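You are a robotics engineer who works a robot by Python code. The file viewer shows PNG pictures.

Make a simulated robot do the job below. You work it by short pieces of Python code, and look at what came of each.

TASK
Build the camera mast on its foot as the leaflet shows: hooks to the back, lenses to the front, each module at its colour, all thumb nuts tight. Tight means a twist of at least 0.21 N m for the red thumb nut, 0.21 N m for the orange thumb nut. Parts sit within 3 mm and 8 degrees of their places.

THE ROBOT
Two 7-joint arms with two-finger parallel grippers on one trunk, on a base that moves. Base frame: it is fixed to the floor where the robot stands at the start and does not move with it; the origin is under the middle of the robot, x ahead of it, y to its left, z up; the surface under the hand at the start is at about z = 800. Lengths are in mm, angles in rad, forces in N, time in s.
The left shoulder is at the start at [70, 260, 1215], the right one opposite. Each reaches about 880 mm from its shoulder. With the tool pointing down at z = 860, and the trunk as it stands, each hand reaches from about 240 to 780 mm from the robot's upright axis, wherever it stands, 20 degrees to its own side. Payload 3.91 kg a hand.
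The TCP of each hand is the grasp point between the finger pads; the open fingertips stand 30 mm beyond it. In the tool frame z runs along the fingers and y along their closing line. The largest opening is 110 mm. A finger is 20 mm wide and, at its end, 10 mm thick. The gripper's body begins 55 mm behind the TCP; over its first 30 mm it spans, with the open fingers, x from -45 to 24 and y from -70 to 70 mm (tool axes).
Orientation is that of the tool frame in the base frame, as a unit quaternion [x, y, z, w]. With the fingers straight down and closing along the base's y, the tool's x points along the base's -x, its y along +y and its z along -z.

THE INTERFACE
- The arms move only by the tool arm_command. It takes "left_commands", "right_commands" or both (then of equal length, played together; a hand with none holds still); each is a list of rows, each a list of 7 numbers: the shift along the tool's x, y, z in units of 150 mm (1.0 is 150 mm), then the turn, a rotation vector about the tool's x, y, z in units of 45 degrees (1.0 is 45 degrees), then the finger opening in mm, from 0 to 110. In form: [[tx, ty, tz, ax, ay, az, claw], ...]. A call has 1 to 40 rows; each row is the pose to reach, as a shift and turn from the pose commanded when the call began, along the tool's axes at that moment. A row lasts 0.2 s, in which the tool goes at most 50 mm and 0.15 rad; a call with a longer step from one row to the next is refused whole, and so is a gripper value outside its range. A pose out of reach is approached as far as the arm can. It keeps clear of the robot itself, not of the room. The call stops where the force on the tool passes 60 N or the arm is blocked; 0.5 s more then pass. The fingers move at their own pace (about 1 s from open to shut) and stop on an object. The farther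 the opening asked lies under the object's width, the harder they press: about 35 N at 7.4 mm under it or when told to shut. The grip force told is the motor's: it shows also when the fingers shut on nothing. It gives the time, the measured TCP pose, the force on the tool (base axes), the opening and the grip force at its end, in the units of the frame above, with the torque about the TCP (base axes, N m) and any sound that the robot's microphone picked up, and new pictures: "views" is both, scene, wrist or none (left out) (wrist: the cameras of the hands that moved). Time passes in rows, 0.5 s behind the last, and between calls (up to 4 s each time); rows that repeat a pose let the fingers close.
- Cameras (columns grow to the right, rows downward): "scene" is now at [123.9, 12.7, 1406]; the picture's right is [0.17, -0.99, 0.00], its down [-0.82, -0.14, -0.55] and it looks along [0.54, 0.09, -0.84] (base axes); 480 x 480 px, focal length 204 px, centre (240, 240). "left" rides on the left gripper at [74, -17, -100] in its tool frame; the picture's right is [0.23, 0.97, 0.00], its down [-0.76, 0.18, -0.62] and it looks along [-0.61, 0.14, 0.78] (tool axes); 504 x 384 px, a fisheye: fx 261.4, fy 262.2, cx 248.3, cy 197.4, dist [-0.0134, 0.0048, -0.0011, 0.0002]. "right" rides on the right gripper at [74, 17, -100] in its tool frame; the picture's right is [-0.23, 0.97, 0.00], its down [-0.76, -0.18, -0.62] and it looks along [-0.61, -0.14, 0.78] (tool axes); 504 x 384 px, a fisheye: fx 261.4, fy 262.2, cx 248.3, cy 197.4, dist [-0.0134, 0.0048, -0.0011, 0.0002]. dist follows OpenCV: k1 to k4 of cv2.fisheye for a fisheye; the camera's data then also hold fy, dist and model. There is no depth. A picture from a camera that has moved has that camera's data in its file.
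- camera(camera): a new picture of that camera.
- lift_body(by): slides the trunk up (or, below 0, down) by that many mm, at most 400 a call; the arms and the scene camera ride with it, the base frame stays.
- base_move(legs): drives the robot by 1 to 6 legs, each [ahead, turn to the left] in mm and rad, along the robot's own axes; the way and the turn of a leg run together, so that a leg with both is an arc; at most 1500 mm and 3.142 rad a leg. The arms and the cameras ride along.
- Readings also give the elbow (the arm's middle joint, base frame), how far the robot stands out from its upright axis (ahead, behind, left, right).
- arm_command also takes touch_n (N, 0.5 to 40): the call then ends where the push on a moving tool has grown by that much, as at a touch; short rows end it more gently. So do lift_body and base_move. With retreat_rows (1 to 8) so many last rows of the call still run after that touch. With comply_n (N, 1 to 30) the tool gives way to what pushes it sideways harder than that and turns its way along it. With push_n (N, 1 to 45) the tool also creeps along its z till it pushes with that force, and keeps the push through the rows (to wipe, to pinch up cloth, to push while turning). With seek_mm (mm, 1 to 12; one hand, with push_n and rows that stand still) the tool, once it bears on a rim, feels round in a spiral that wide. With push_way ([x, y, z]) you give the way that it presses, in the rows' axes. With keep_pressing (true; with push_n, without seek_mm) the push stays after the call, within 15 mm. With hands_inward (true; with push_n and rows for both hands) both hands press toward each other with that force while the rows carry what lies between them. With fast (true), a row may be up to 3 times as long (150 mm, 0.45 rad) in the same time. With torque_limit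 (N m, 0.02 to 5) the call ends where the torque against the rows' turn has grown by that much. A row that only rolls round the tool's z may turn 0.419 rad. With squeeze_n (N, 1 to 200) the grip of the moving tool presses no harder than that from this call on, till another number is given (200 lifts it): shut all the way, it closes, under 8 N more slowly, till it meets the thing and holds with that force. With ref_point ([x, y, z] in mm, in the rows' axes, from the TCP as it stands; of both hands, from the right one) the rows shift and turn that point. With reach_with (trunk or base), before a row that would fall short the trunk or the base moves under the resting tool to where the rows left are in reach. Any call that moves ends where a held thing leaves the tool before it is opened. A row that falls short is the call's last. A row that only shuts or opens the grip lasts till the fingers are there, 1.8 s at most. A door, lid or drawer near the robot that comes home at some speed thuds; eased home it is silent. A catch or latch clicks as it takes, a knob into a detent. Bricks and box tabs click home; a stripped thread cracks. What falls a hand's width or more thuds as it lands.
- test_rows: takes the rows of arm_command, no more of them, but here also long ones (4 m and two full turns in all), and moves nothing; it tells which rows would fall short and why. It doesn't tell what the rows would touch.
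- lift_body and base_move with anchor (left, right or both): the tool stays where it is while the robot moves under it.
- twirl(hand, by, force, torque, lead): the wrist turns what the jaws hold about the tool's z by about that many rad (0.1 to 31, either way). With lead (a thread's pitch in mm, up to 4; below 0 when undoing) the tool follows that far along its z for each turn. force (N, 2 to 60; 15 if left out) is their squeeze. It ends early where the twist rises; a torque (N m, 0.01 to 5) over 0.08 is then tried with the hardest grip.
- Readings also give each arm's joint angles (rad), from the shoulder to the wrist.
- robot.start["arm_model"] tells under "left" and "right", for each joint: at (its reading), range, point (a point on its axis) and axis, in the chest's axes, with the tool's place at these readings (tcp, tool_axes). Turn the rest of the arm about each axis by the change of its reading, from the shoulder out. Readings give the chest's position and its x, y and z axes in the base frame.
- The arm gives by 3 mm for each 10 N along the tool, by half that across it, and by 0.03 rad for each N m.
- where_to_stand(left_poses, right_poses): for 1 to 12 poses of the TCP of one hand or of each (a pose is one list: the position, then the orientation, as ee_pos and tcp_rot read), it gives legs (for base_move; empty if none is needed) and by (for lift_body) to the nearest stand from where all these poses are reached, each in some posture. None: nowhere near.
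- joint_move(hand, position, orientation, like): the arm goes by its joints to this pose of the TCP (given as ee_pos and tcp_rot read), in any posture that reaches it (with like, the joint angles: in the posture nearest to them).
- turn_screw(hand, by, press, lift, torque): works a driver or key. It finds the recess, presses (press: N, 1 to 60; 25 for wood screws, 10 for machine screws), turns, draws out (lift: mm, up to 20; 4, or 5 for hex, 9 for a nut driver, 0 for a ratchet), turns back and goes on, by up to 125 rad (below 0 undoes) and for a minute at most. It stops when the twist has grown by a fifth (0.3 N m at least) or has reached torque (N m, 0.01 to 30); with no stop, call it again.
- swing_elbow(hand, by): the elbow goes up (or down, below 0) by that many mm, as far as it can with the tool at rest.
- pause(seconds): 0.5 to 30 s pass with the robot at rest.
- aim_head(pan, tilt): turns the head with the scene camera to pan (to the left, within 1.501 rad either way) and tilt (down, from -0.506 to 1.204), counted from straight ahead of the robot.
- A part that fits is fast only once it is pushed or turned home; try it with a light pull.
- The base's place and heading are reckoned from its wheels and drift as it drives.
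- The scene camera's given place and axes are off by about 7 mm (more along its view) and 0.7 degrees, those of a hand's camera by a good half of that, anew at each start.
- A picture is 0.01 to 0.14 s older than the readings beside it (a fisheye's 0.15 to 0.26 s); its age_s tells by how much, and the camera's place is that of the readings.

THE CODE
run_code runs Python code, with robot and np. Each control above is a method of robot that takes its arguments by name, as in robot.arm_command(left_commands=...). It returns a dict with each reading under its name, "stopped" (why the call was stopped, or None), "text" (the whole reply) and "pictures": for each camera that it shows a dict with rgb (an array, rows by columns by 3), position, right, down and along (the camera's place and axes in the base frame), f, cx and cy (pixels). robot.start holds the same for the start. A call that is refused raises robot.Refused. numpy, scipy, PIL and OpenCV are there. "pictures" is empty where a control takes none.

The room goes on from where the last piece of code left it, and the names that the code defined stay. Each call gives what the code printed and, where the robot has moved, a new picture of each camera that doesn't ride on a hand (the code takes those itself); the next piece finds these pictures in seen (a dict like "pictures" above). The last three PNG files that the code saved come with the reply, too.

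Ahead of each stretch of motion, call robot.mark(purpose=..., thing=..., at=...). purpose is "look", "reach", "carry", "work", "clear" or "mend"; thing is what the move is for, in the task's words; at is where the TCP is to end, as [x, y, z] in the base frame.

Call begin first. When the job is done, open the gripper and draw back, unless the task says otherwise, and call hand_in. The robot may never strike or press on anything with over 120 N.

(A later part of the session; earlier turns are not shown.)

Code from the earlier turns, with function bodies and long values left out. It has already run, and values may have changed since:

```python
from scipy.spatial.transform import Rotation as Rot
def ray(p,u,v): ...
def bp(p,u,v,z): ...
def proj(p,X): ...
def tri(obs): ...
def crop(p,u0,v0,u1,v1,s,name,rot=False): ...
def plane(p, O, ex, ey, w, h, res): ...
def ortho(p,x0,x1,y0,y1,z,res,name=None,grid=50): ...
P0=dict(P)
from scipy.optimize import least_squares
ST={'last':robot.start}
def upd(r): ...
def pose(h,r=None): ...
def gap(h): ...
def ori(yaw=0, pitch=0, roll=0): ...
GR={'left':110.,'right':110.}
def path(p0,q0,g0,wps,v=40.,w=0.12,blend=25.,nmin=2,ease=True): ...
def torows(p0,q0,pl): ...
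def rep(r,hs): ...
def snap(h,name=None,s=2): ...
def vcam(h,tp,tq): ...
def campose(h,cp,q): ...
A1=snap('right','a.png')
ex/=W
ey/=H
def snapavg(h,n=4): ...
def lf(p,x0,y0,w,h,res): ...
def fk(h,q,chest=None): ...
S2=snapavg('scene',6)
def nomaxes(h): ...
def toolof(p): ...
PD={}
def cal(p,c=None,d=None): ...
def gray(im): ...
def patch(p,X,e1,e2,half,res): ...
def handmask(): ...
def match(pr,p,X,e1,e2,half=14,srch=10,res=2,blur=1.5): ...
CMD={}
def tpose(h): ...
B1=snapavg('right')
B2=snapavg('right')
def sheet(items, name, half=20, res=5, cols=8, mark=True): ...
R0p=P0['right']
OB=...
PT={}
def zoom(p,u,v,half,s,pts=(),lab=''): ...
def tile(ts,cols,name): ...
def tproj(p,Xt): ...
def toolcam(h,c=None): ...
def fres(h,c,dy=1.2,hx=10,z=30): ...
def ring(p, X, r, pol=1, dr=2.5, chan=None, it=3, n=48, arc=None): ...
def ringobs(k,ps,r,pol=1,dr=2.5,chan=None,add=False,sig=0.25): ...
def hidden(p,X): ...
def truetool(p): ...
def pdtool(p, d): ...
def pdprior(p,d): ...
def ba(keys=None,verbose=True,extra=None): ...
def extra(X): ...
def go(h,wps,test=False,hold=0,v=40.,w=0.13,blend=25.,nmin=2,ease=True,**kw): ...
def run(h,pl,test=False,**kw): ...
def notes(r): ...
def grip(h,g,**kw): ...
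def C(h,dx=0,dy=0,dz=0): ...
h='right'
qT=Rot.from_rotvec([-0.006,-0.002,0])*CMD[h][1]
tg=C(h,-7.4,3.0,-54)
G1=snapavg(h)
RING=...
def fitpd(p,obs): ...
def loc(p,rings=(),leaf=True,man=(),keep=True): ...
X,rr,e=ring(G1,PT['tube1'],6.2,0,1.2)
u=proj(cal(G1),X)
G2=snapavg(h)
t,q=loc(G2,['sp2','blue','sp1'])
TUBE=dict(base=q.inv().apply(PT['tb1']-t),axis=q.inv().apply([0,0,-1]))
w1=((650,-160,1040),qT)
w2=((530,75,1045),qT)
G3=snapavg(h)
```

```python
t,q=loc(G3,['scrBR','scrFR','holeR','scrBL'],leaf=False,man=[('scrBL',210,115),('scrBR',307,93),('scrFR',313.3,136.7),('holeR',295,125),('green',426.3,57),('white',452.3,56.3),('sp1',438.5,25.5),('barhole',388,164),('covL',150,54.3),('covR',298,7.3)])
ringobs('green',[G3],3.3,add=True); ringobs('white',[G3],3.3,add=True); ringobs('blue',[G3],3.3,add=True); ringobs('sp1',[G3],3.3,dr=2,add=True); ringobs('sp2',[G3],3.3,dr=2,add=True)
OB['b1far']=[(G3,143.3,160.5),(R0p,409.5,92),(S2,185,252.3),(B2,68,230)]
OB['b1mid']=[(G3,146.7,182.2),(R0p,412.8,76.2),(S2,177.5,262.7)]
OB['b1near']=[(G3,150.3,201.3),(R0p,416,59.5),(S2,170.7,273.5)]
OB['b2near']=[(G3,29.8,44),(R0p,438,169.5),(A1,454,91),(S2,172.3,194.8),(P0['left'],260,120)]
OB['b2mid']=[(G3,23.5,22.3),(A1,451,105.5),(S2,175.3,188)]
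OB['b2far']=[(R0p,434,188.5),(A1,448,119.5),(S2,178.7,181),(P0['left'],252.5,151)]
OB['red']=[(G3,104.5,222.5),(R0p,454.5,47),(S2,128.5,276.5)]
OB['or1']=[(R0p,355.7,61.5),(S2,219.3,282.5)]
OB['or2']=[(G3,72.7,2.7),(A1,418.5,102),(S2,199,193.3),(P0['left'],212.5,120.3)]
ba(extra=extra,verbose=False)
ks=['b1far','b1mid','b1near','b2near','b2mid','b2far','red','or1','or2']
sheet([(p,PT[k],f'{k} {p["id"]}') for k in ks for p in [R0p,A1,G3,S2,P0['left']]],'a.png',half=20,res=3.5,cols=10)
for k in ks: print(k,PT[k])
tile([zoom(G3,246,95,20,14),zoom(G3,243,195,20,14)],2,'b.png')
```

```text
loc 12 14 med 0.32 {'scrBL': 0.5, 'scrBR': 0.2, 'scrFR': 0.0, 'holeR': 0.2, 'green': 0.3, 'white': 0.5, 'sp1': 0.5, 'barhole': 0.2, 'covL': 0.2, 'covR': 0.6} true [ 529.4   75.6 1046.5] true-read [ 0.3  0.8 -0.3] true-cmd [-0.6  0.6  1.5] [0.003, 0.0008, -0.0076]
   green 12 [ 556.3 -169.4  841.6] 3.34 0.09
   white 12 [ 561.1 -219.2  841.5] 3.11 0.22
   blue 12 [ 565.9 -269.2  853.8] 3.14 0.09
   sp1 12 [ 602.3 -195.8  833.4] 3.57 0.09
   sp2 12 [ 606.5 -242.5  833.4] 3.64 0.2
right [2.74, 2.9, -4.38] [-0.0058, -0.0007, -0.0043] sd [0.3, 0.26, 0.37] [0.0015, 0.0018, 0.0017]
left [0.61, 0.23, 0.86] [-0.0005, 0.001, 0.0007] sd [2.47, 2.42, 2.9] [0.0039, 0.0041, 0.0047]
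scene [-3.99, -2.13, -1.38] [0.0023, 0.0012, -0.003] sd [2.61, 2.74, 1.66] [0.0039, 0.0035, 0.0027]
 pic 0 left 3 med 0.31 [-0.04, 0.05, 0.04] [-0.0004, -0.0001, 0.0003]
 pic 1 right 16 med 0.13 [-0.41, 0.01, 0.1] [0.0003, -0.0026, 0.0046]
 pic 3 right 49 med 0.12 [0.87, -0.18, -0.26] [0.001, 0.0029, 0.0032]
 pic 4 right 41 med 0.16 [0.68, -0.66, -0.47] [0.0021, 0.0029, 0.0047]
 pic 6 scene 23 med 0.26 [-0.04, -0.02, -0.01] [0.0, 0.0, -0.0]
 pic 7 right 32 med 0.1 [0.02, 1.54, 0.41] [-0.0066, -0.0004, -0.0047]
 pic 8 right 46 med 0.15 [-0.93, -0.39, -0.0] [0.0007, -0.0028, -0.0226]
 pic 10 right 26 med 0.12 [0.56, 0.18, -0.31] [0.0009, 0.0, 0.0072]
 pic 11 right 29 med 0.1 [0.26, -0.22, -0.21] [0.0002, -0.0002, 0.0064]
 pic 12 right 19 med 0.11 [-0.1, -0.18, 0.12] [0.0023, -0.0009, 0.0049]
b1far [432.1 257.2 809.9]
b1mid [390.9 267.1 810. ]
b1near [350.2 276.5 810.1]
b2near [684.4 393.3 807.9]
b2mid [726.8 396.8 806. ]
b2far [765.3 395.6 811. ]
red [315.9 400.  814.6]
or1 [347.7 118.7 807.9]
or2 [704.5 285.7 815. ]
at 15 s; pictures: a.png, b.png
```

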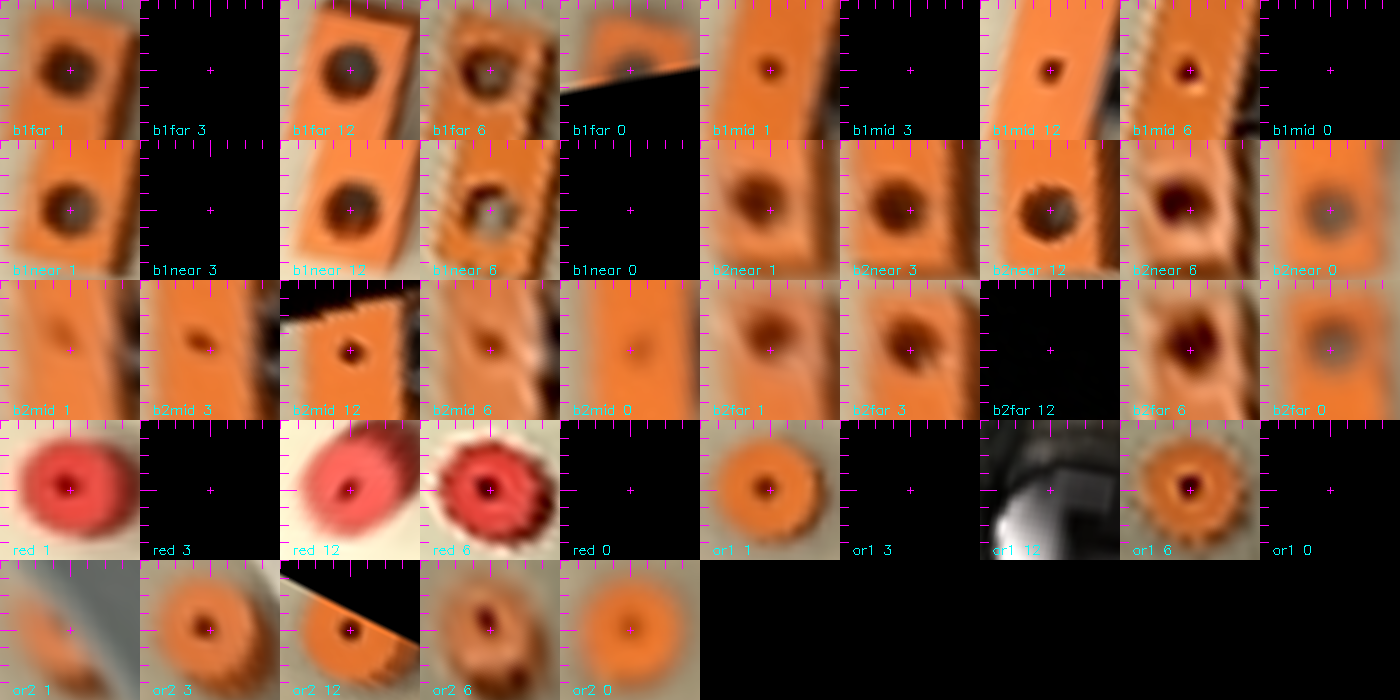

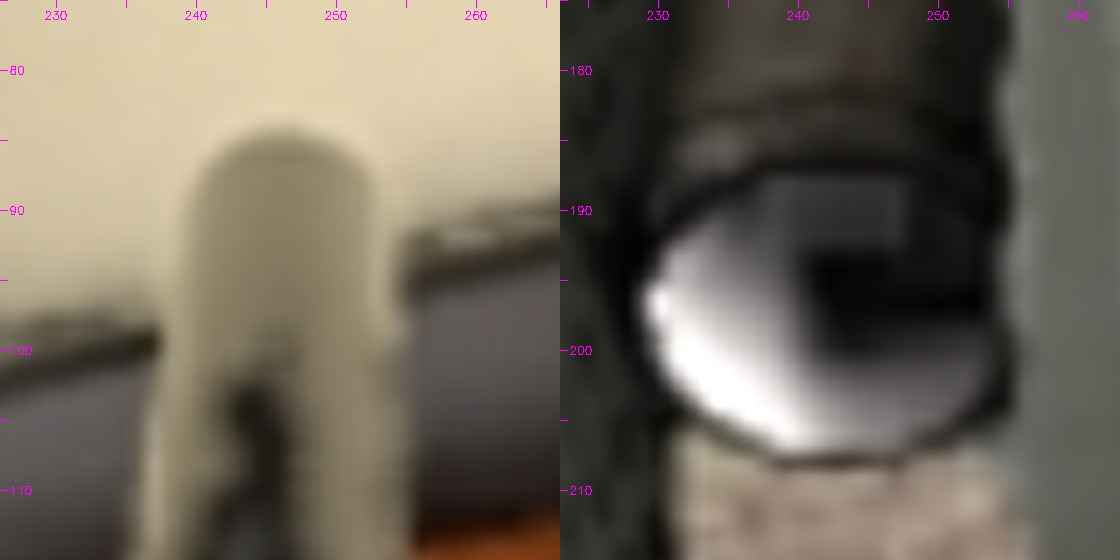

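```python
tc=toolcam('right')
def bpt(h,u,v,z): return bp(toolcam(h),u,v,z)
for z in (150,160,165,170,175): print(z,bpt('right',246.0,91.2,z),bpt('right',246.3,84.4,z))
print('top',[bpt('right',242.3,198.2,z) for z in (-9,-11,-13)])
for k in ['holeL','holeR','tube1','tb1','rodtop','scrBR','scrBL','scrFR']: print(k,np.round(PT[k],1))
t,q=truetool(G3); print(t-CMD[h][0],np.round((q*CMD[h][1].inv()).as_rotvec(),4).tolist(),np.round(q.apply([0,0,1]),4).tolist())
```

```text
150 [  4.8   0.9 150. ] [ 11.7   2.8 150. ]
160 [  2.1   0.2 160. ] [  9.2   2.2 160. ]
165 [  0.7  -0.2 165. ] [  8.    1.9 165. ]
170 [ -0.6  -0.5 170. ] [  6.8   1.5 170. ]
175 [ -2.   -0.9 175. ] [  5.6   1.2 175. ]
top [array([-1.7, -0.8, -9. ]), array([ -0.1,  -0.3, -11. ]), array([  1.5,   0.1, -13. ])]
holeL [454.5 103.7 833.8]
holeR [462.4  19.7 833.8]
tube1 [ 657.4 -174.8  986.2]
tb1 [ 657.6 -174.7  829.6]
rodtop [ 459.    62.6 1005.6]
scrBR [498.8  -2.7 811.3]
scrBL [485.4 132.6 811.3]
scrFR [431.1  -9.6 811.3]
[-1.   0.   1.7] [0.0026, 0.0017, -0.004] [0.0031, -0.004, -1.0]
at 15 s; pictures: none, as the robot has not moved
```

```python
qT2=Rot.from_rotvec([0.003,0.002,0])*qT
print(qT2.apply([0,0,1])*1000,(Rot.from_rotvec([0.003,0.002,0])*q).apply([0,0,1])*1000)
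tg=np.array([454.5+0.6,103.7-0.2,1010-1.2])
go(h,[((500,104,1035),qT2),(tg+[0,0,14],qT2),(tg,qT2)],v=30,blend=15)
G4=snapavg(h); PD[G4['id']]=PD[G3['id']].copy()
t,q=loc(G4,['scrBR','scrFR','holeR','scrBL','green','white'],leaf=False)
E=t+q.apply([0.2,-0.3,168]); print('end',E,E-PT['holeL'])
def circ(X,r,n=24): return np.array(X)+r*np.array([[np.cos(a),np.sin(a),0] for a in np.linspace(0,2*np.pi,n,endpoint=False)])
tile([zoom(G4,246,95,25,12,proj(cal(G4),circ(PT['holeL'],8.2)))],1,'b.png'); crop(G4,0,0,504,260,3,'a.png')
```

```text
[    2.8    -3.5 -1000. ] [    1.1    -1.  -1000. ]
right t 16.9 rows 6 tcp [453.2, 104.2, 1009.0] err [-1.9, 0.7, 0.2] [0.0041, -0.0024, -0.0006] F [0.5, 0.1, -0.9] T [0.01, -0.03, 0.01] gap 14.6 gf 34.9 J [1.939, -0.283, -1.864, 1.45, -1.213, 0.393, 0.103]
loc 13 5 med 0.36 {'scrBR': 0.2, 'scrFR': 0.4, 'holeR': 0.0, 'scrBL': 1.1, 'green': 0.4} true [ 453.4  104.9 1010.5] true-read [0.2 0.7 1.5] true-cmd [-1.7  1.4  1.7] [0.0023, -0.004, -0.0023]
end [454.7 105.  842.5] [0.2 1.3 8.7]
at 17 s; pictures: scene, b.png, a.png
```

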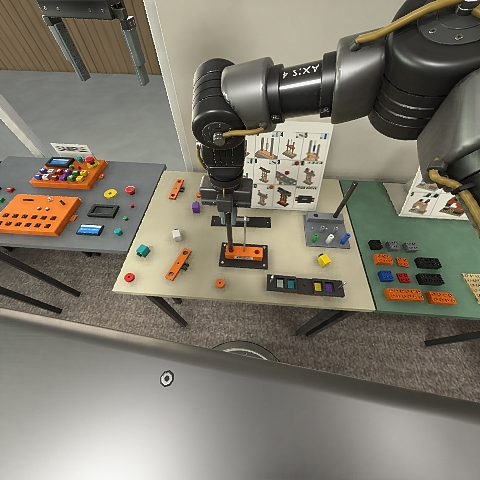

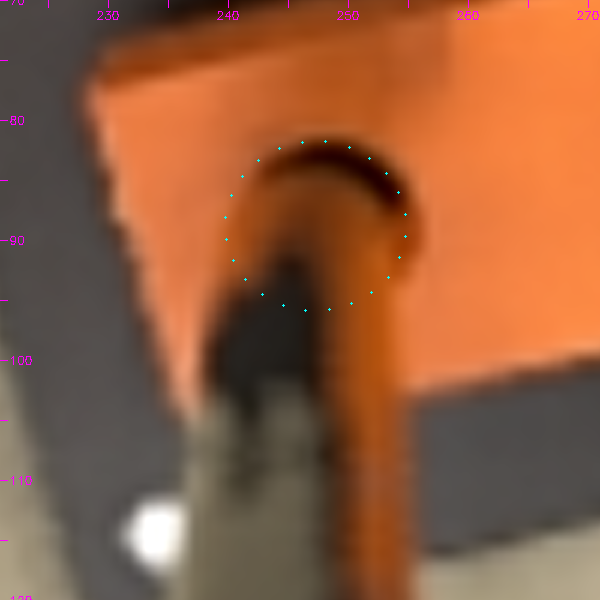

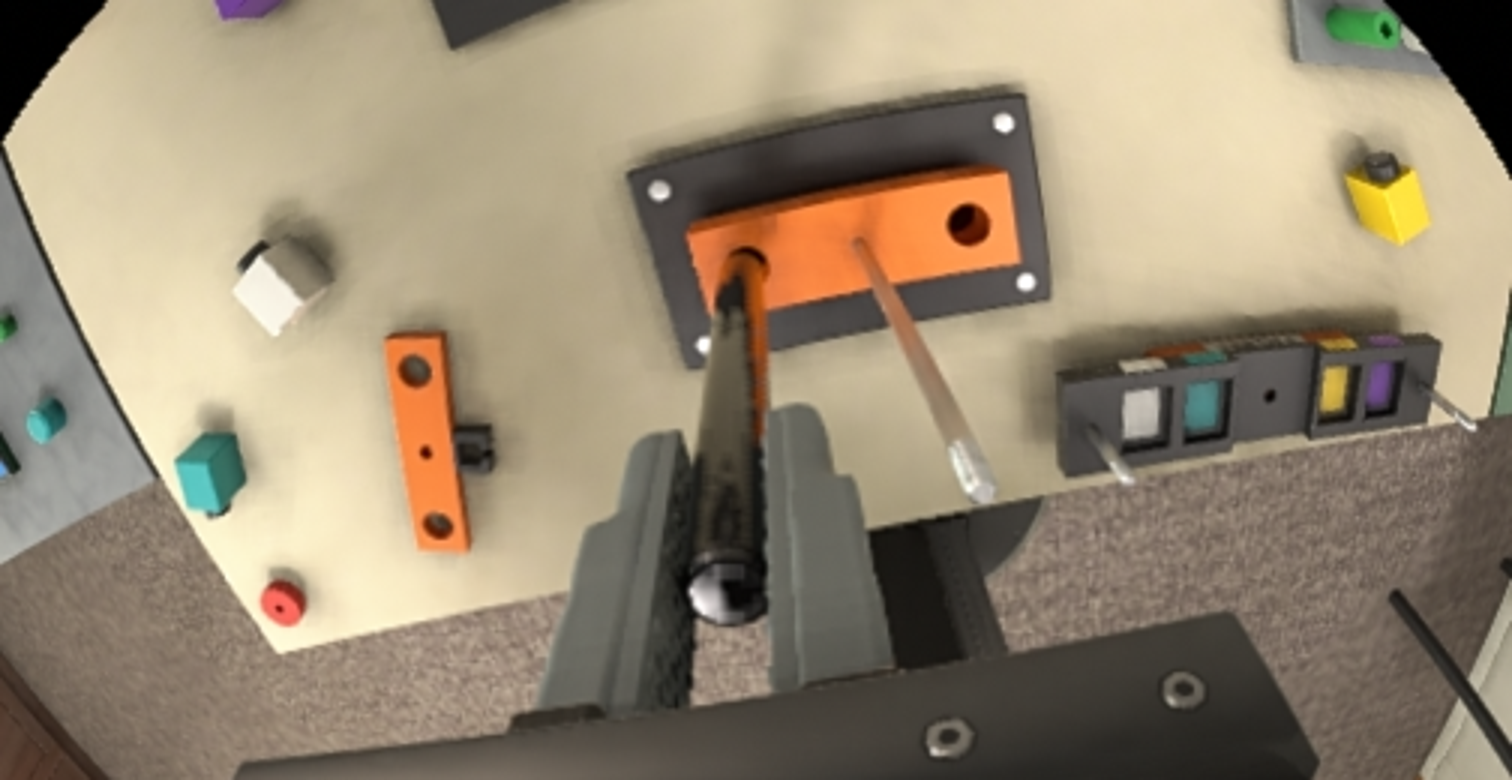

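```python
X,rr,e=ring(G4,PT['holeL'],8.3,1,1.8,arc=(-75,45)); print(X,rr,e)
ringobs('b1far',[G4,G3,R0p],8.3,add=True); ringobs('b1near',[G4,G3,R0p],8.3,add=True); ringobs('b1mid',[G4,G3],3.2,dr=2,add=True); ringobs('barhole',[G4,G3,B1],3.2,dr=2,add=True)
RING.update(b1far=(8.3,1,3),b1near=(8.3,1,3),b1mid=(3.2,1,2),barhole=(3.2,1,2))
OB['rodtop'].append((G4,327.3,162.5,0.8))
OB['rodbase']=[(G4,285.7,81,0.6),(G3,264.7,132.3,0.6),(S2,243.7,250.7,0.6)]
def extra(X):
    s=[X[k][2] for k in('scrBR','scrFR','scrBL')]
    return [(X['holeR'][2]-X['holeL'][2])/.2,(X['covR'][2]-X['covL'][2])/.5,(X['tube1'][2]-X['tube2'][2])/.2,(X['sp1'][2]-X['sp2'][2])/.2,(s[0]-s[1])/.2,(s[0]-s[2])/.2,
      (X['b1far'][2]-X['b1near'][2])/.2,(X['b1far'][2]-X['b1mid'][2])/.2,*(((X['holeR']+X['holeL'])/2-X['rodbase'])/.3),(np.linalg.norm(X['holeR']-X['holeL'])-np.linalg.norm(X['b1far']-X['b1near']))/.2]
ba(extra=extra,verbose=['holeL','holeR','rodtop','rodbase','b1far','b1near','b1mid','barhole','scrBL'])
t,q=truetool(G4); E=t+q.apply([0.2,-0.3,168]); print('end',E,E-PT['holeL'])
X,rr,e=ring(G4,PT['holeL'],8.3,1,1.8,arc=(-75,45)); print(X,rr,e)
```

```text
[454.5 102.8 833.8] 8.123373483660528 0.07752355466902738
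   b1far 13 [431.6 253.9 809.9] 8.11 0.1
   b1far 12 [431.3 257.2 809.9] 7.92 0.09
   b1far 1 [432.  257.4 809.9] 7.63 0.26
   b1near 13 [351.1 272.1 810.1] 8.02 0.09
   b1near 12 [349.7 276.  810.1] 8.01 0.12
   b1near 1 [350.1 276.6 810.1] 7.8 0.08
   b1mid 13 [391.1 263.1 810. ] 3.07 0.09
   b1mid 12 [390.5 266.3 810. ] 3.41 0.17
   barhole 13 [ 378.  -134.1  823.3] 3.2 0.09
   barhole 12 [ 376.7 -134.4  823.3] 3.11 0.08
   barhole 7 [ 377.1 -133.9  823.3] 3.23 0.08
right [2.68, 2.97, -4.51] [-0.0054, -0.0002, -0.0046] sd [0.29, 0.25, 0.36] [0.0014, 0.0017, 0.0016]
left [0.68, -0.13, 0.77] [0.0002, 0.0011, 0.0007] sd [2.46, 2.41, 2.9] [0.0038, 0.0041, 0.0047]
scene [-3.03, -1.78, -1.22] [0.0017, 0.0005, -0.005] sd [2.31, 2.55, 1.6] [0.0037, 0.0032, 0.0025]
 pic 0 left 3 med 0.34 [-0.02, 0.05, 0.05] [-0.0004, 0.0001, -0.0001]
 pic 1 right 16 med 0.14 [-0.44, 0.02, 0.56] [0.0026, -0.0025, 0.0035]
 pic 3 right 49 med 0.13 [1.11, -0.19, -0.11] [0.002, 0.0028, 0.0022]
 pic 4 right 41 med 0.15 [0.9, -0.63, -0.29] [0.0018, 0.0029, 0.0036]
 pic 6 scene 24 med 0.29 [-0.03, -0.02, -0.01] [0.0, 0.0, -0.0001]
 pic 7 right 32 med 0.11 [0.01, 1.49, 0.66] [-0.0069, -0.0016, -0.0057]
 pic 8 right 46 med 0.16 [-0.86, -0.31, 0.21] [-0.0004, -0.0023, -0.0239]
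 pic 10 right 26 med 0.12 [0.66, 0.4, -0.03] [0.0002, 0.0004, 0.006]
 pic 11 right 29 med 0.1 [0.35, -0.0, 0.07] [-0.0004, 0.0002, 0.0052]
 pic 12 right 20 med 0.09 [-0.66, -0.31, 1.06] [0.0007, -0.0001, 0.004]
 pic 13 right 11 med 0.13 [0.63, -0.39, -2.89] [0.0016, -0.0001, 0.0036]
scrBL [485.1 132.1 810.3] sd [0.6 0.6 0.9] [(1, 0.2), (6, 0.3), (8, 0.1), (12, 0.1), (13, 0.1)]
holeR [462.   19.4 832.9] sd [0.5 0.5 0.9] [(1, 0.1), (7, 0.1), (6, 0.2), (12, 0.0), (13, 0.1)]
holeL [454.  103.  832.9] sd [0.7 0.6 0.9] [(1, 0.1), (8, 0.1), (6, 0.1)]
barhole [ 377.3 -134.5  823.1] sd [0.7 0.7 1.1] [(1, 0.1), (6, 0.5), (13, 0.1), (12, 0.1), (7, 0.0)]
rodtop [ 457.9   61.4 1007.5] sd [0.6 0.6 0.9] [(6, 0.5), (3, 0.2), (13, 0.1)]
b1far [431.1 256.3 808.9] sd [0.8 1.  1.2] [(6, 0.1), (8, 0.6), (13, 0.2), (12, 0.1), (1, 0.1)]
b1mid [390.2 265.6 808.9] sd [0.9 1.1 1.2] [(1, 0.3), (6, 0.6), (13, 0.1), (12, 0.0)]
b1near [349.3 275.2 808.8] sd [0.9 1.1 1.2] [(6, 0.2), (13, 0.3), (12, 0.0), (1, 0.2)]
rodbase [457.9  61.1 833. ] sd [0.6 0.6 0.9] [(13, 0.1), (12, 0.6), (6, 0.3)]
end [454.8 105.4 843.9] [ 0.8  2.4 11. ]
[454.1 103.2 832.9] 8.18598039079433 0.07784514210627069
at 17 s; pictures: none, as the robot has not moved
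```

```python
G5=snapavg(h); print(G5['position'],G4['position'],G5['age_s'],G4['age_s']); PD[G5['id']]=PD[G4['id']].copy()
t,q=loc(G5,['scrBR','scrFR','holeR','scrBL','green','b1far','b1near','b1mid','barhole'],leaf=False,keep=False)
print(truetool(G4)[0],fk(h,ST['last']['right_joint angles'])[0],ST['last']['right_ee_pos'],ST['last']['chest position'])
```

```text
[ 527.8   93.1 1109.4] [ 527.8   93.1 1109.4] 0.183 0.183
loc 14 9 med 0.15 {'scrBR': 0.1, 'scrFR': 0.2, 'holeR': 0.1, 'scrBL': 0.1, 'green': 0.2, 'b1far': 0.3, 'b1near': 0.3, 'b1mid': 0.2, 'barhole': 0.1} true [ 453.7  104.6 1011.8] true-read [0.5 0.4 2.8] true-cmd [-1.4  1.1  3. ] [0.0057, -0.0024, -0.0041]
[ 453.8  104.7 1011.9] [ 454.8  105.4 1011. ] [455.7, 105.6, 1009.9] [0.5, 0.8, 1215.5]
at 17 s; pictures: none, as the robot has not moved
```

```python
robot.mark(purpose='carry',thing='tube',at=[454,103,977])
r=go(h,[(C(h,-0.7,-2.2,-6),None),(C(h,-0.7,-2.2,-40),None)],v=5,blend=2,ease=False,touch_n=8)
G6=snapavg(h); PD[G6['id']]=PD[G4['id']].copy()
t,q=loc(G6,['scrBR','scrFR','holeR','scrBL','b1far','b1near','b1mid','barhole'],leaf=False)
crop(G6,0,0,504,260,3,'a.png')
```

```text
right t 19.2 rows 9 tcp [454.9, 102.9, 979.6] err [0.5, 1.6, 10.8] [0.0043, -0.0027, -0.0002] F [-0.1, 1.2, 1.2] T [0.12, -0.04, -0.02] gap 14.6 gf 34.4 J [1.878, -0.29, -1.897, 1.449, -1.192, 0.339, 0.103]
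STOPPED stopped in row 9 (right hand): the force on the tool changed by as much as was asked; the commanded pose now lies on the row's line, as far along as the tool got
  | stopped in row 9 (right hand): the force on the tool changed by as much as was asked; the commanded pose now lies on the row's line, as far along as the tool got
loc 15 8 med 0.2 {'scrBR': 0.2, 'scrFR': 0.1, 'holeR': 0.1, 'scrBL': 0.2, 'b1far': 0.2, 'b1near': 0.2, 'b1mid': 0.4, 'barhole': 0.3} true [453.7 102.7 977.5] true-read [-1.2 -0.2 -2.1] true-cmd [-1.2 -0.2 -2.1] [-0.0011, 0.0022, -0.003]
at 19 s; pictures: scene, a.png
```

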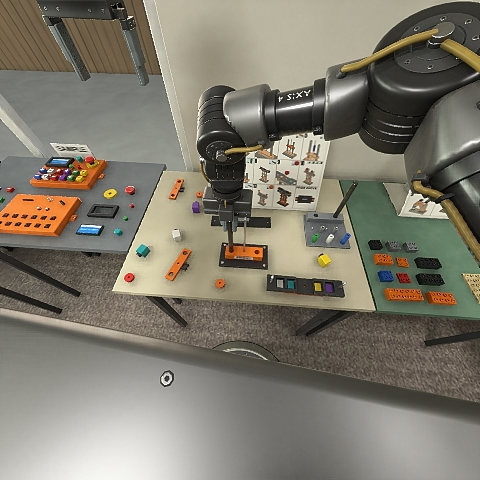

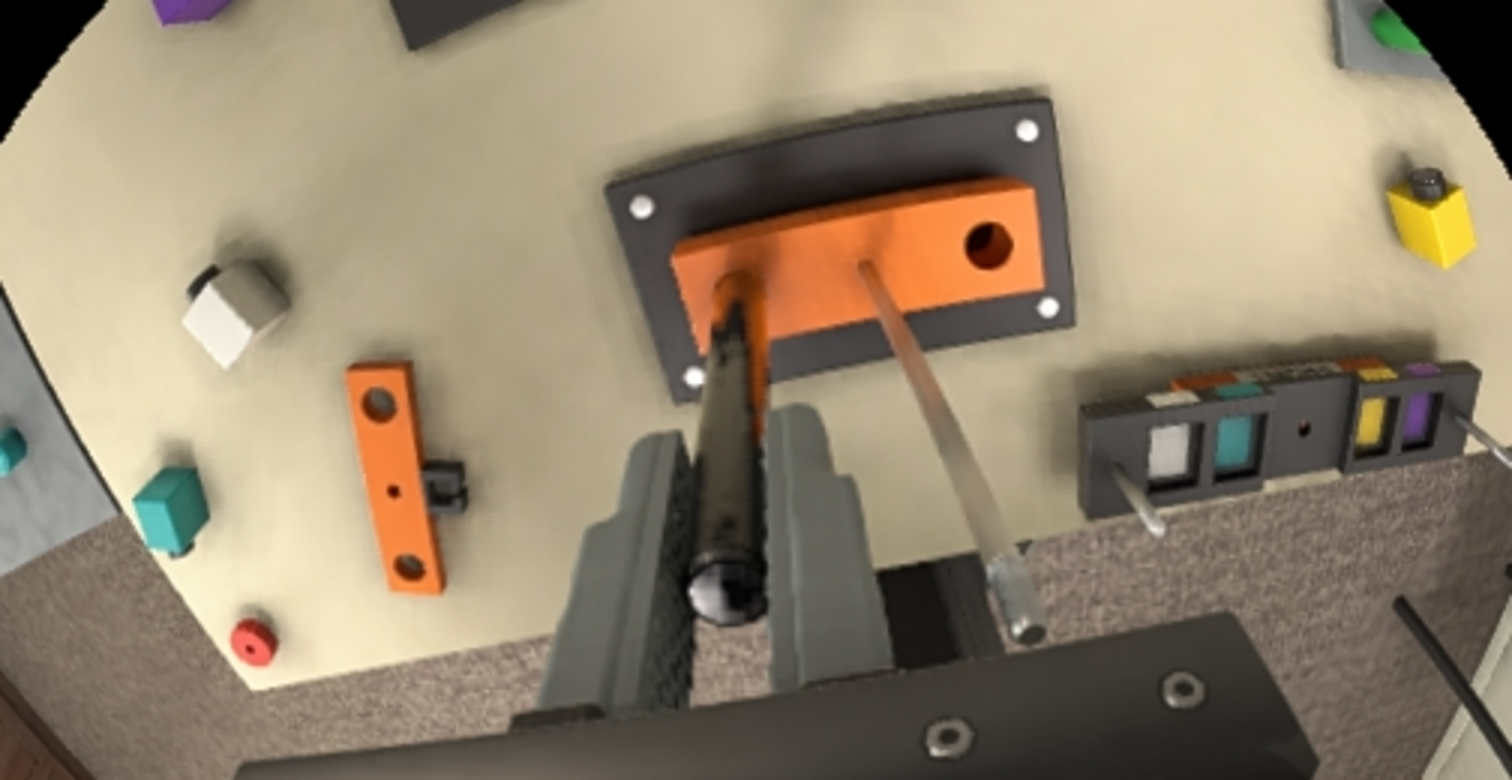

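```python
def meas(h):
    p1,q1=tpose(h); r=ST['last']; p2,q2=pose(h); p3,q3,_=fk(h,r[h+'_joint angles'])
    return (p1+p2+p3)/3,Rot.concatenate([q1,q2,q3]).mean()
def run(h,pl,test=False,**kw):
    p0,q0=CMD[h]; rows=torows(p0,q0,pl)
    if test:
        r=robot.test_rows(**{h+'_commands':rows}); print(len(rows),r['text']); return r
    b=meas(h)[0]-p0
    r=upd(robot.arm_command(**{h+'_commands':rows},**kw)); GR[h]=pl[-1][2]
    p1,q1=meas(h)
    if any(k in kw for k in('push_n','comply_n')): CMD[h]=(p1-np.clip(b,-1,1),pl[-1][1] if 'comply_n' not in kw else q1)
    elif r['stopped']:
        full=[(p0,q0,0)]+pl; best=None
        for a,c in zip(full[:-1],full[1:]):
            for s in np.linspace(0,1,41):
                pp=a[0]+(c[0]-a[0])*s; qq=a[1]*Rot.from_rotvec((a[1].inv()*c[1]).as_rotvec()*s)
                d=np.linalg.norm(pp-(p1-0.5*b))+50*(qq.inv()*q1).magnitude()
                if best is None or d<best[0]: best=(d,pp,qq)
        CMD[h]=best[1:]
    else: CMD[h]=(pl[-1][0].copy(),pl[-1][1])
    print(h,'t',r['t'],'rows',len(rows),'tcp',np.round(p1,1).tolist(),'-cmd',np.round(p1-CMD[h][0],1).tolist(),np.round((q1*CMD[h][1].inv()).as_rotvec(),4).tolist(),'F',r[h+'_contact_force'],'T',r[h+'_torque'],'gap',r[h+'_finger_gap'],'gf',r[h+'_finger_force'],'J',r[h+'_joint angles'])
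    notes(r)
    return r
def notes(r):
    for l in r['text'].split('\n'):
        if not any(l.startswith(k) for k in ['t:','left_','right_','trunk travel','robot x','stands out','chest ','head pan','right joints allow','left joints allow']): print('  |',l)
print(meas(h)[0])
CMD[h]=(np.array([454.4,101.3,977.3]),qT2)
OB['rodtop'].append((G6,342.3,210,0.4))
robot.mark(purpose='clear',thing='tube',at=[454,101,1035])
grip(h,28)
robot.mark(purpose='reach',thing='tube',at=[663,-245,977])
go(h,[(C(h,0,0,48),None,28,30),((500,70,1055),qT,32),((663.5,-245.5,1040),qT,36),((663.5,-245.5,1028),qT,36)],blend=15)
G7=snapavg(h); PD[G7['id']]=PD[G2['id']].copy(); t,q=loc(G7,['sp1','sp2','green'])
crop(G7,0,0,504,260,3,'a.png')
X,rr,e=ring(G7,np.r_[PT['tube2'][:2],988],6.3,0,1.5); print(X,rr,e,X-t)
tile([zoom(G7,246,125,55,8,list(proj(cal(G7),circ(X,rr)))+list(proj(cal(G7),circ(np.r_[X[:2],829],8.2))))],1,'b.png')
```

```text
[454.7 103.2 979.4]
right t 19.9 rows 1 tcp [453.9, 102.1, 978.9] -cmd [-0.5, 0.8, 1.6] [0.0037, -0.0043, 0.0008] F [0.4, 0.5, 0.0] T [0.01, -0.06, 0.02] gap 27.9 gf 0.0 J [1.878, -0.286, -1.897, 1.456, -1.192, 0.332, 0.106]
right t 23.8 rows 15 tcp [662.8, -246.0, 1030.0] -cmd [-0.7, -0.5, 2.0] [0.0025, 0.0021, 0.0028] F [0.7, -0.4, 0.0] T [0.02, 0.01, -0.05] gap 34.9 gf 0.1 J [1.951, 0.213, -2.311, 1.049, -1.173, 0.635, -0.827]
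loc 16 30 med 0.25 {'sp1': 0.3} true [ 662.1 -247.1 1029.9] true-read [ 0.4 -1.4  1.1] true-cmd [-1.4 -1.6  1.9] [0.0062, 0.0033, -0.0025]
[ 663.6 -245.4  988. ] 6.693553494682222 0.22261626936424417 [  1.5   1.7 -41.9]
at 24 s; pictures: scene, a.png, b.png
```

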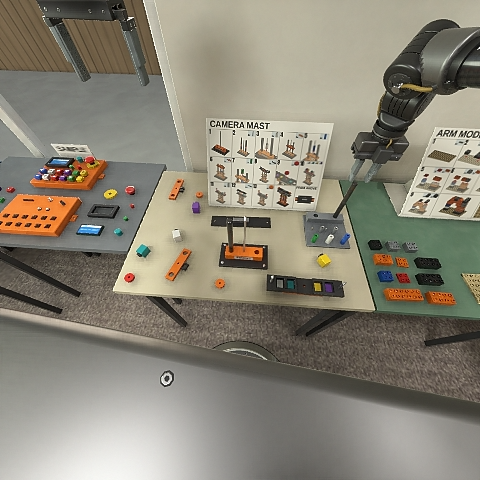

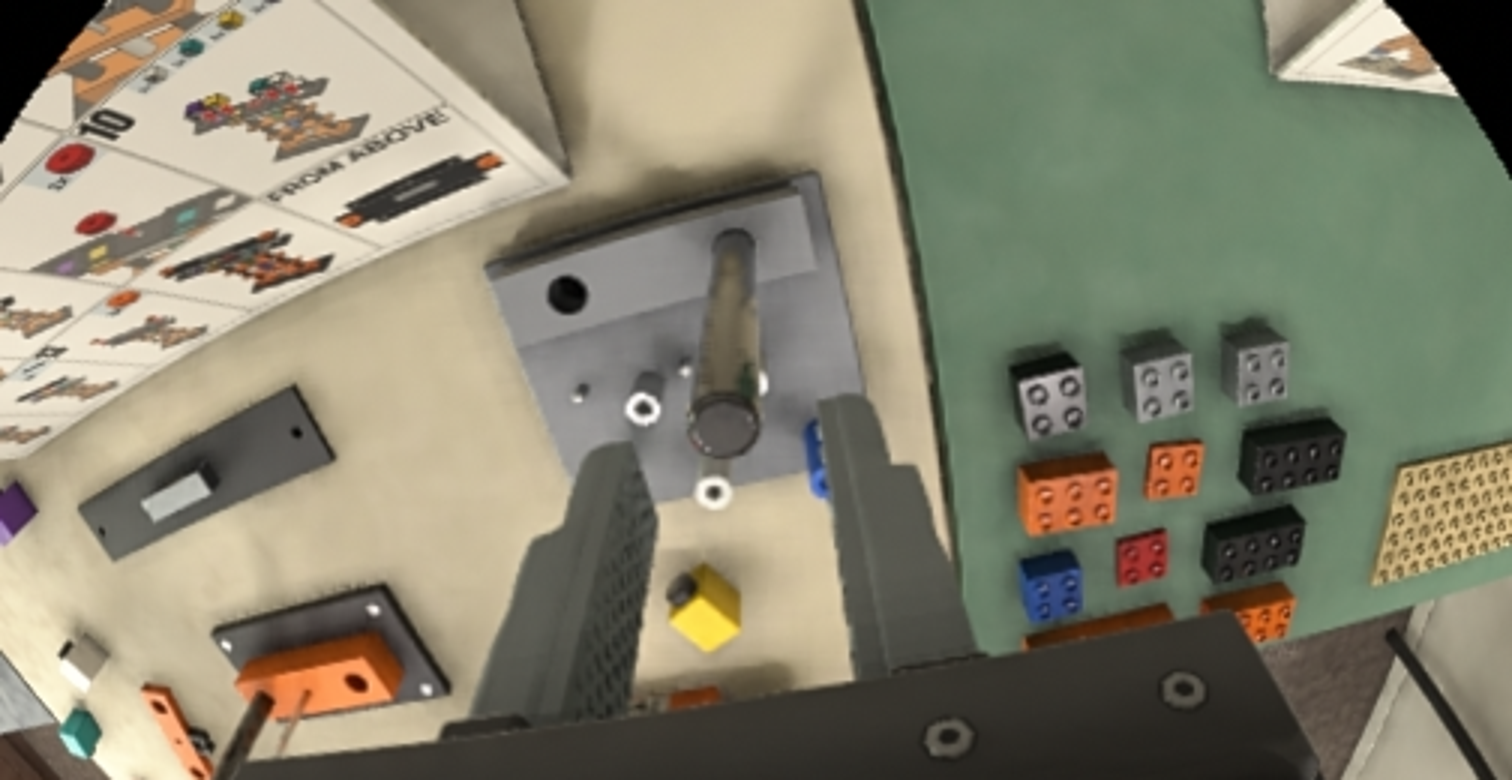

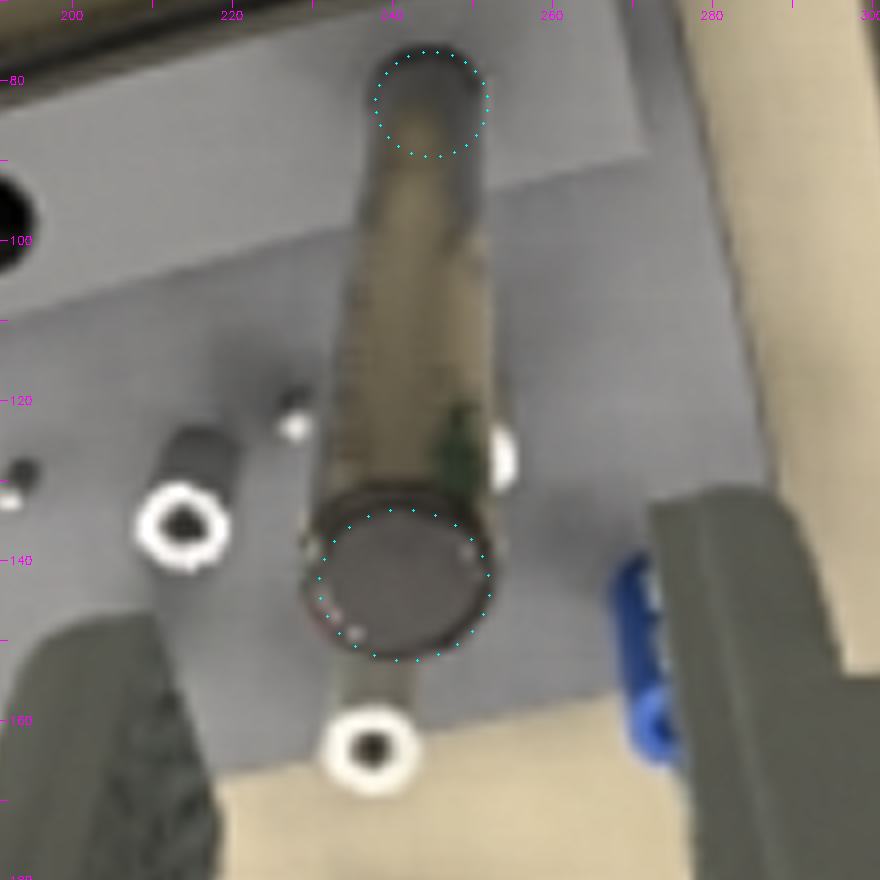

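```python
qT3=Rot.from_rotvec([-0.001,-0.002,0])*qT
go(h,[(C(h,1.5,1.8,-20),qT3,32),(C(h,1.5,1.8,-52.5),qT3,28)],v=25)
grip(h,0)
robot.mark(purpose='carry',thing='tube',at=[462,19,977])
tg=np.array([462.4,17.8,1008.])
go(h,[(C(h,0,0,45),qT3,0,22),((650,-225,1040),qT),((490,5,1035),qT2),(tg+[0,0,14],qT2,0,30),(tg,qT2,0,20)],blend=15)
G8=snapavg(h); PD[G8['id']]=PD[G4['id']].copy()
t,q=loc(G8,['scrBR','scrBL','green','white','b1far','b1near','b1mid','barhole'],leaf=False)
E=t+q.apply([0.2,-0.3,168]); print('end',E,E-PT['holeR'])
X,rr,e=ring(G8,PT['holeR'],8.3,1,1.8,arc=(-55,55)); print(X,rr,e)
tile([zoom(G8,246,95,25,12,list(proj(cal(G8),circ(PT['holeR'],8.2)))+list(proj(cal(G8),circ(E,7.3,12)))),zoom(G8,243,195,25,12)],2,'b.png'); crop(G8,0,0,504,260,3,'a.png')
```

```text
right t 25.2 rows 5 tcp [665.2, -243.7, 976.1] -cmd [0.2, 0.0, 0.6] [0.0035, 0.0013, 0.001] F [-0.5, -0.1, -0.4] T [-0.01, -0.01, -0.02] gap 28.6 gf 0.1 J [1.843, 0.227, -2.248, 1.026, -1.161, 0.531, -0.831]
right t 25.9 rows 1 tcp [665.2, -243.6, 975.5] -cmd [0.2, 0.1, -0.0] [0.0027, 0.0021, 0.0014] F [-0.3, -0.4, 0.4] T [0.02, -0.02, 0.0] gap 14.7 gf 34.5 J [1.841, 0.225, -2.25, 1.026, -1.161, 0.531, -0.831]
right t 29.1 rows 14 tcp [460.3, 18.6, 1008.1] -cmd [-2.1, 0.8, 0.1] [-0.0013, -0.0019, 0.0017] F [-0.2, 0.2, -0.9] T [0.01, 0.02, -0.01] gap 14.7 gf 35.3 J [1.932, -0.058, -1.864, 1.707, -1.216, 0.311, 0.113]
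loc 17 8 med 0.13 {'scrBR': 0.2, 'scrBL': 0.1, 'green': 0.1, 'white': 0.0, 'b1far': 0.2, 'b1near': 0.2, 'b1mid': 0.1, 'barhole': 0.1} true [ 459.8   18.7 1008.4] true-read [0.1 0.6 0.6] true-cmd [-2.6  0.9  0.4] [0.0004, -0.0018, -0.001]
end [460.7  18.5 840.4] [-1.3 -0.9  7.5]
[463.5  19.5 832.9] 7.229473465766298 0.08173359840733063
at 29 s; pictures: scene, b.png, a.png
```

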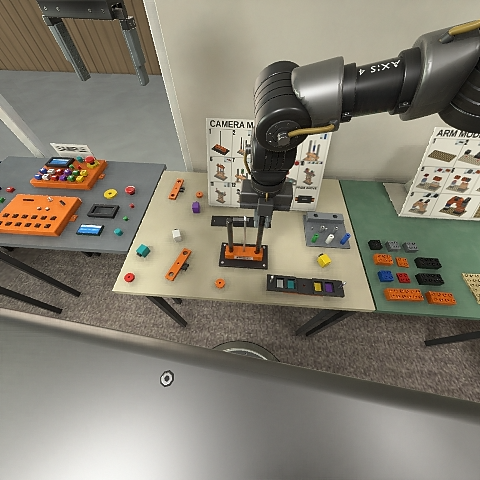

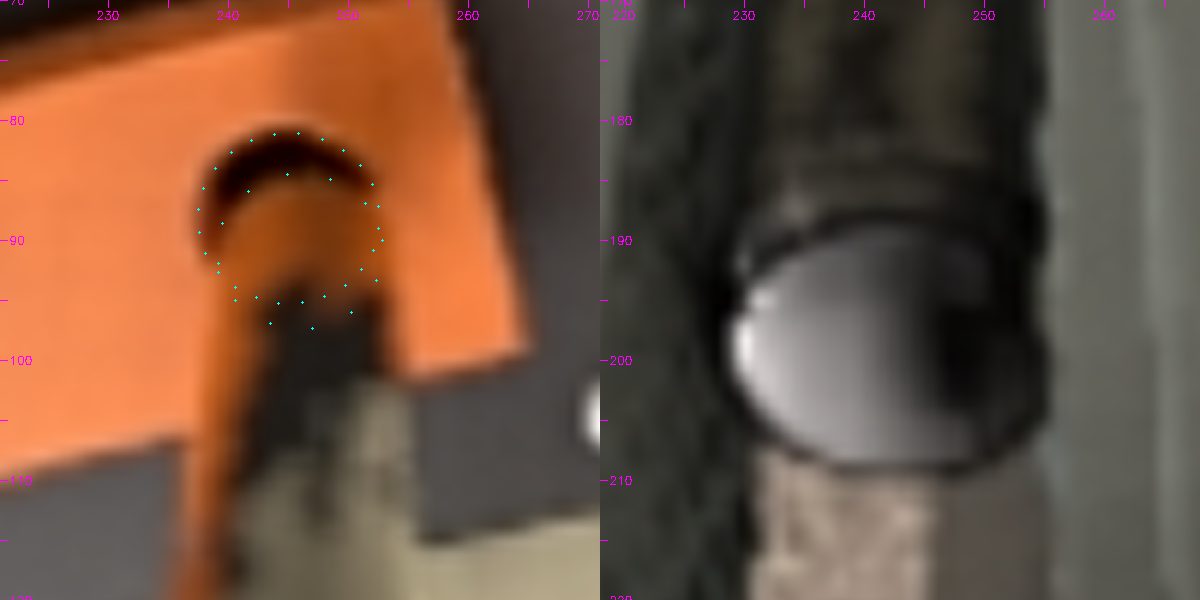

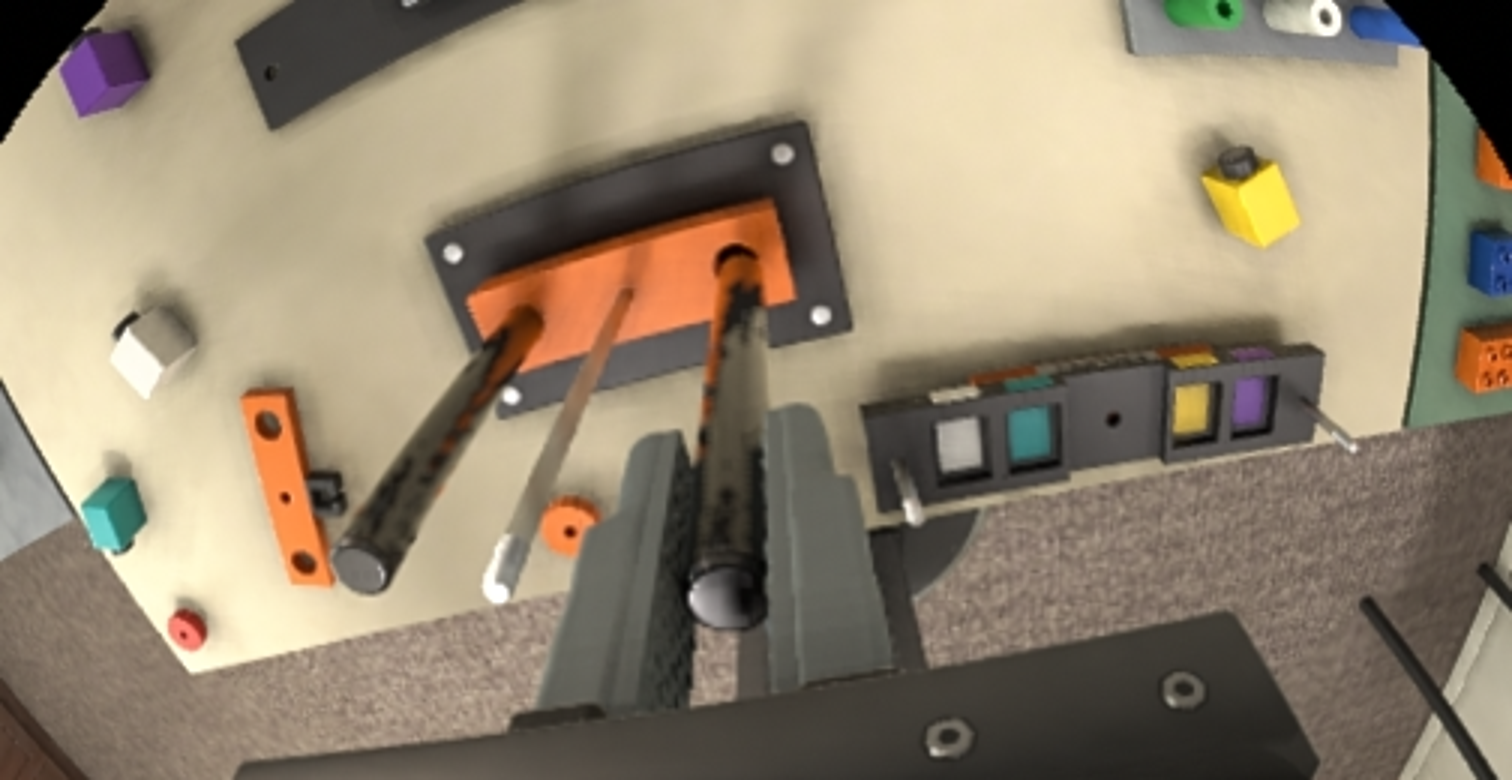

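```python
r=go(h,[(C(h,2,1,-4),None),(C(h,2,1,-36),None)],v=5,blend=2,ease=False,touch_n=8)
G9=snapavg(h); PD[G9['id']]=PD[G8['id']].copy()
t,q=loc(G9,['scrBR','scrBL','scrFR','b1far','b1near','b1mid','barhole'],leaf=False)
crop(G9,0,0,504,260,3,'a.png')
```

```text
right t 31.4 rows 8 tcp [463.0, 19.6, 977.8] -cmd [-1.4, 0.8, 0.0] [0.0025, 0.0006, 0.0016] F [-1.2, 1.0, 0.5] T [0.07, 0.09, -0.03] gap 14.7 gf 35.1 J [1.873, -0.068, -1.897, 1.682, -1.196, 0.26, 0.099]
  | stopped in row 8 (right hand): the force on the tool changed by as much as was asked; the commanded pose now lies on the row's line, as far along as the tool got
loc 18 7 med 0.18 {'scrBR': 0.2, 'scrBL': 0.2, 'scrFR': 0.0, 'b1far': 0.2, 'b1near': 0.2, 'b1mid': 0.1, 'barhole': 0.1} true [462.6  19.5 976.6] true-read [ 0.3 -0.4  0.3] true-cmd [-1.8  0.7 -1.3] [0.0027, 0.0007, -0.0017]
at 31 s; pictures: scene, a.png
```

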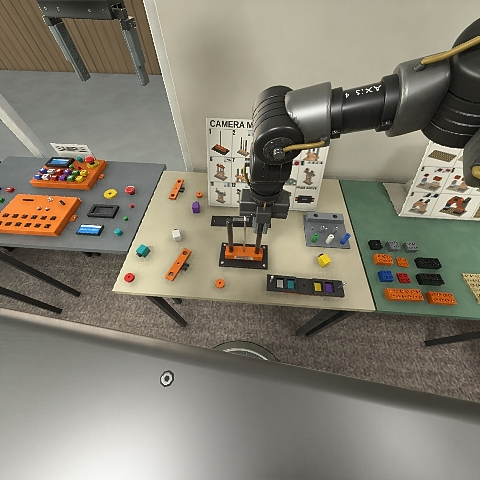

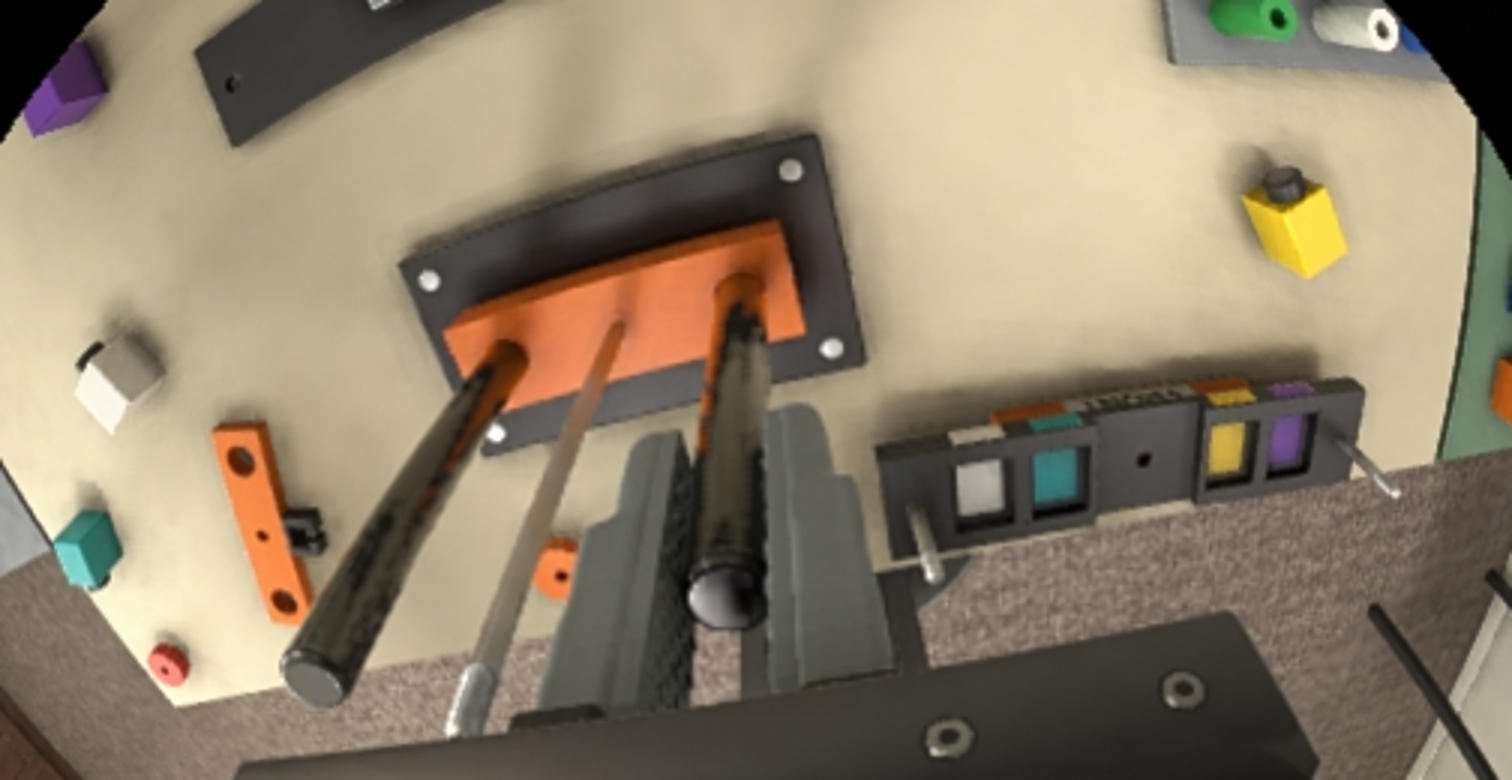

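```python
ts=[]
for p in (G3,G4,G8,G9,B1,B2,G7,A1):
    u=proj(cal(p),[470,-192,818]); ts.append(zoom(p,round(u[0]),round(u[1]),22,8,lab=str(p['id'])))
tile(ts,4,'a.png')
crop(G9,280,105,480,205,7,'b.png'); crop(B1,40,45,150,195,7,'c.png')
```

```text
at 31 s; pictures: a.png, b.png, c.png
```

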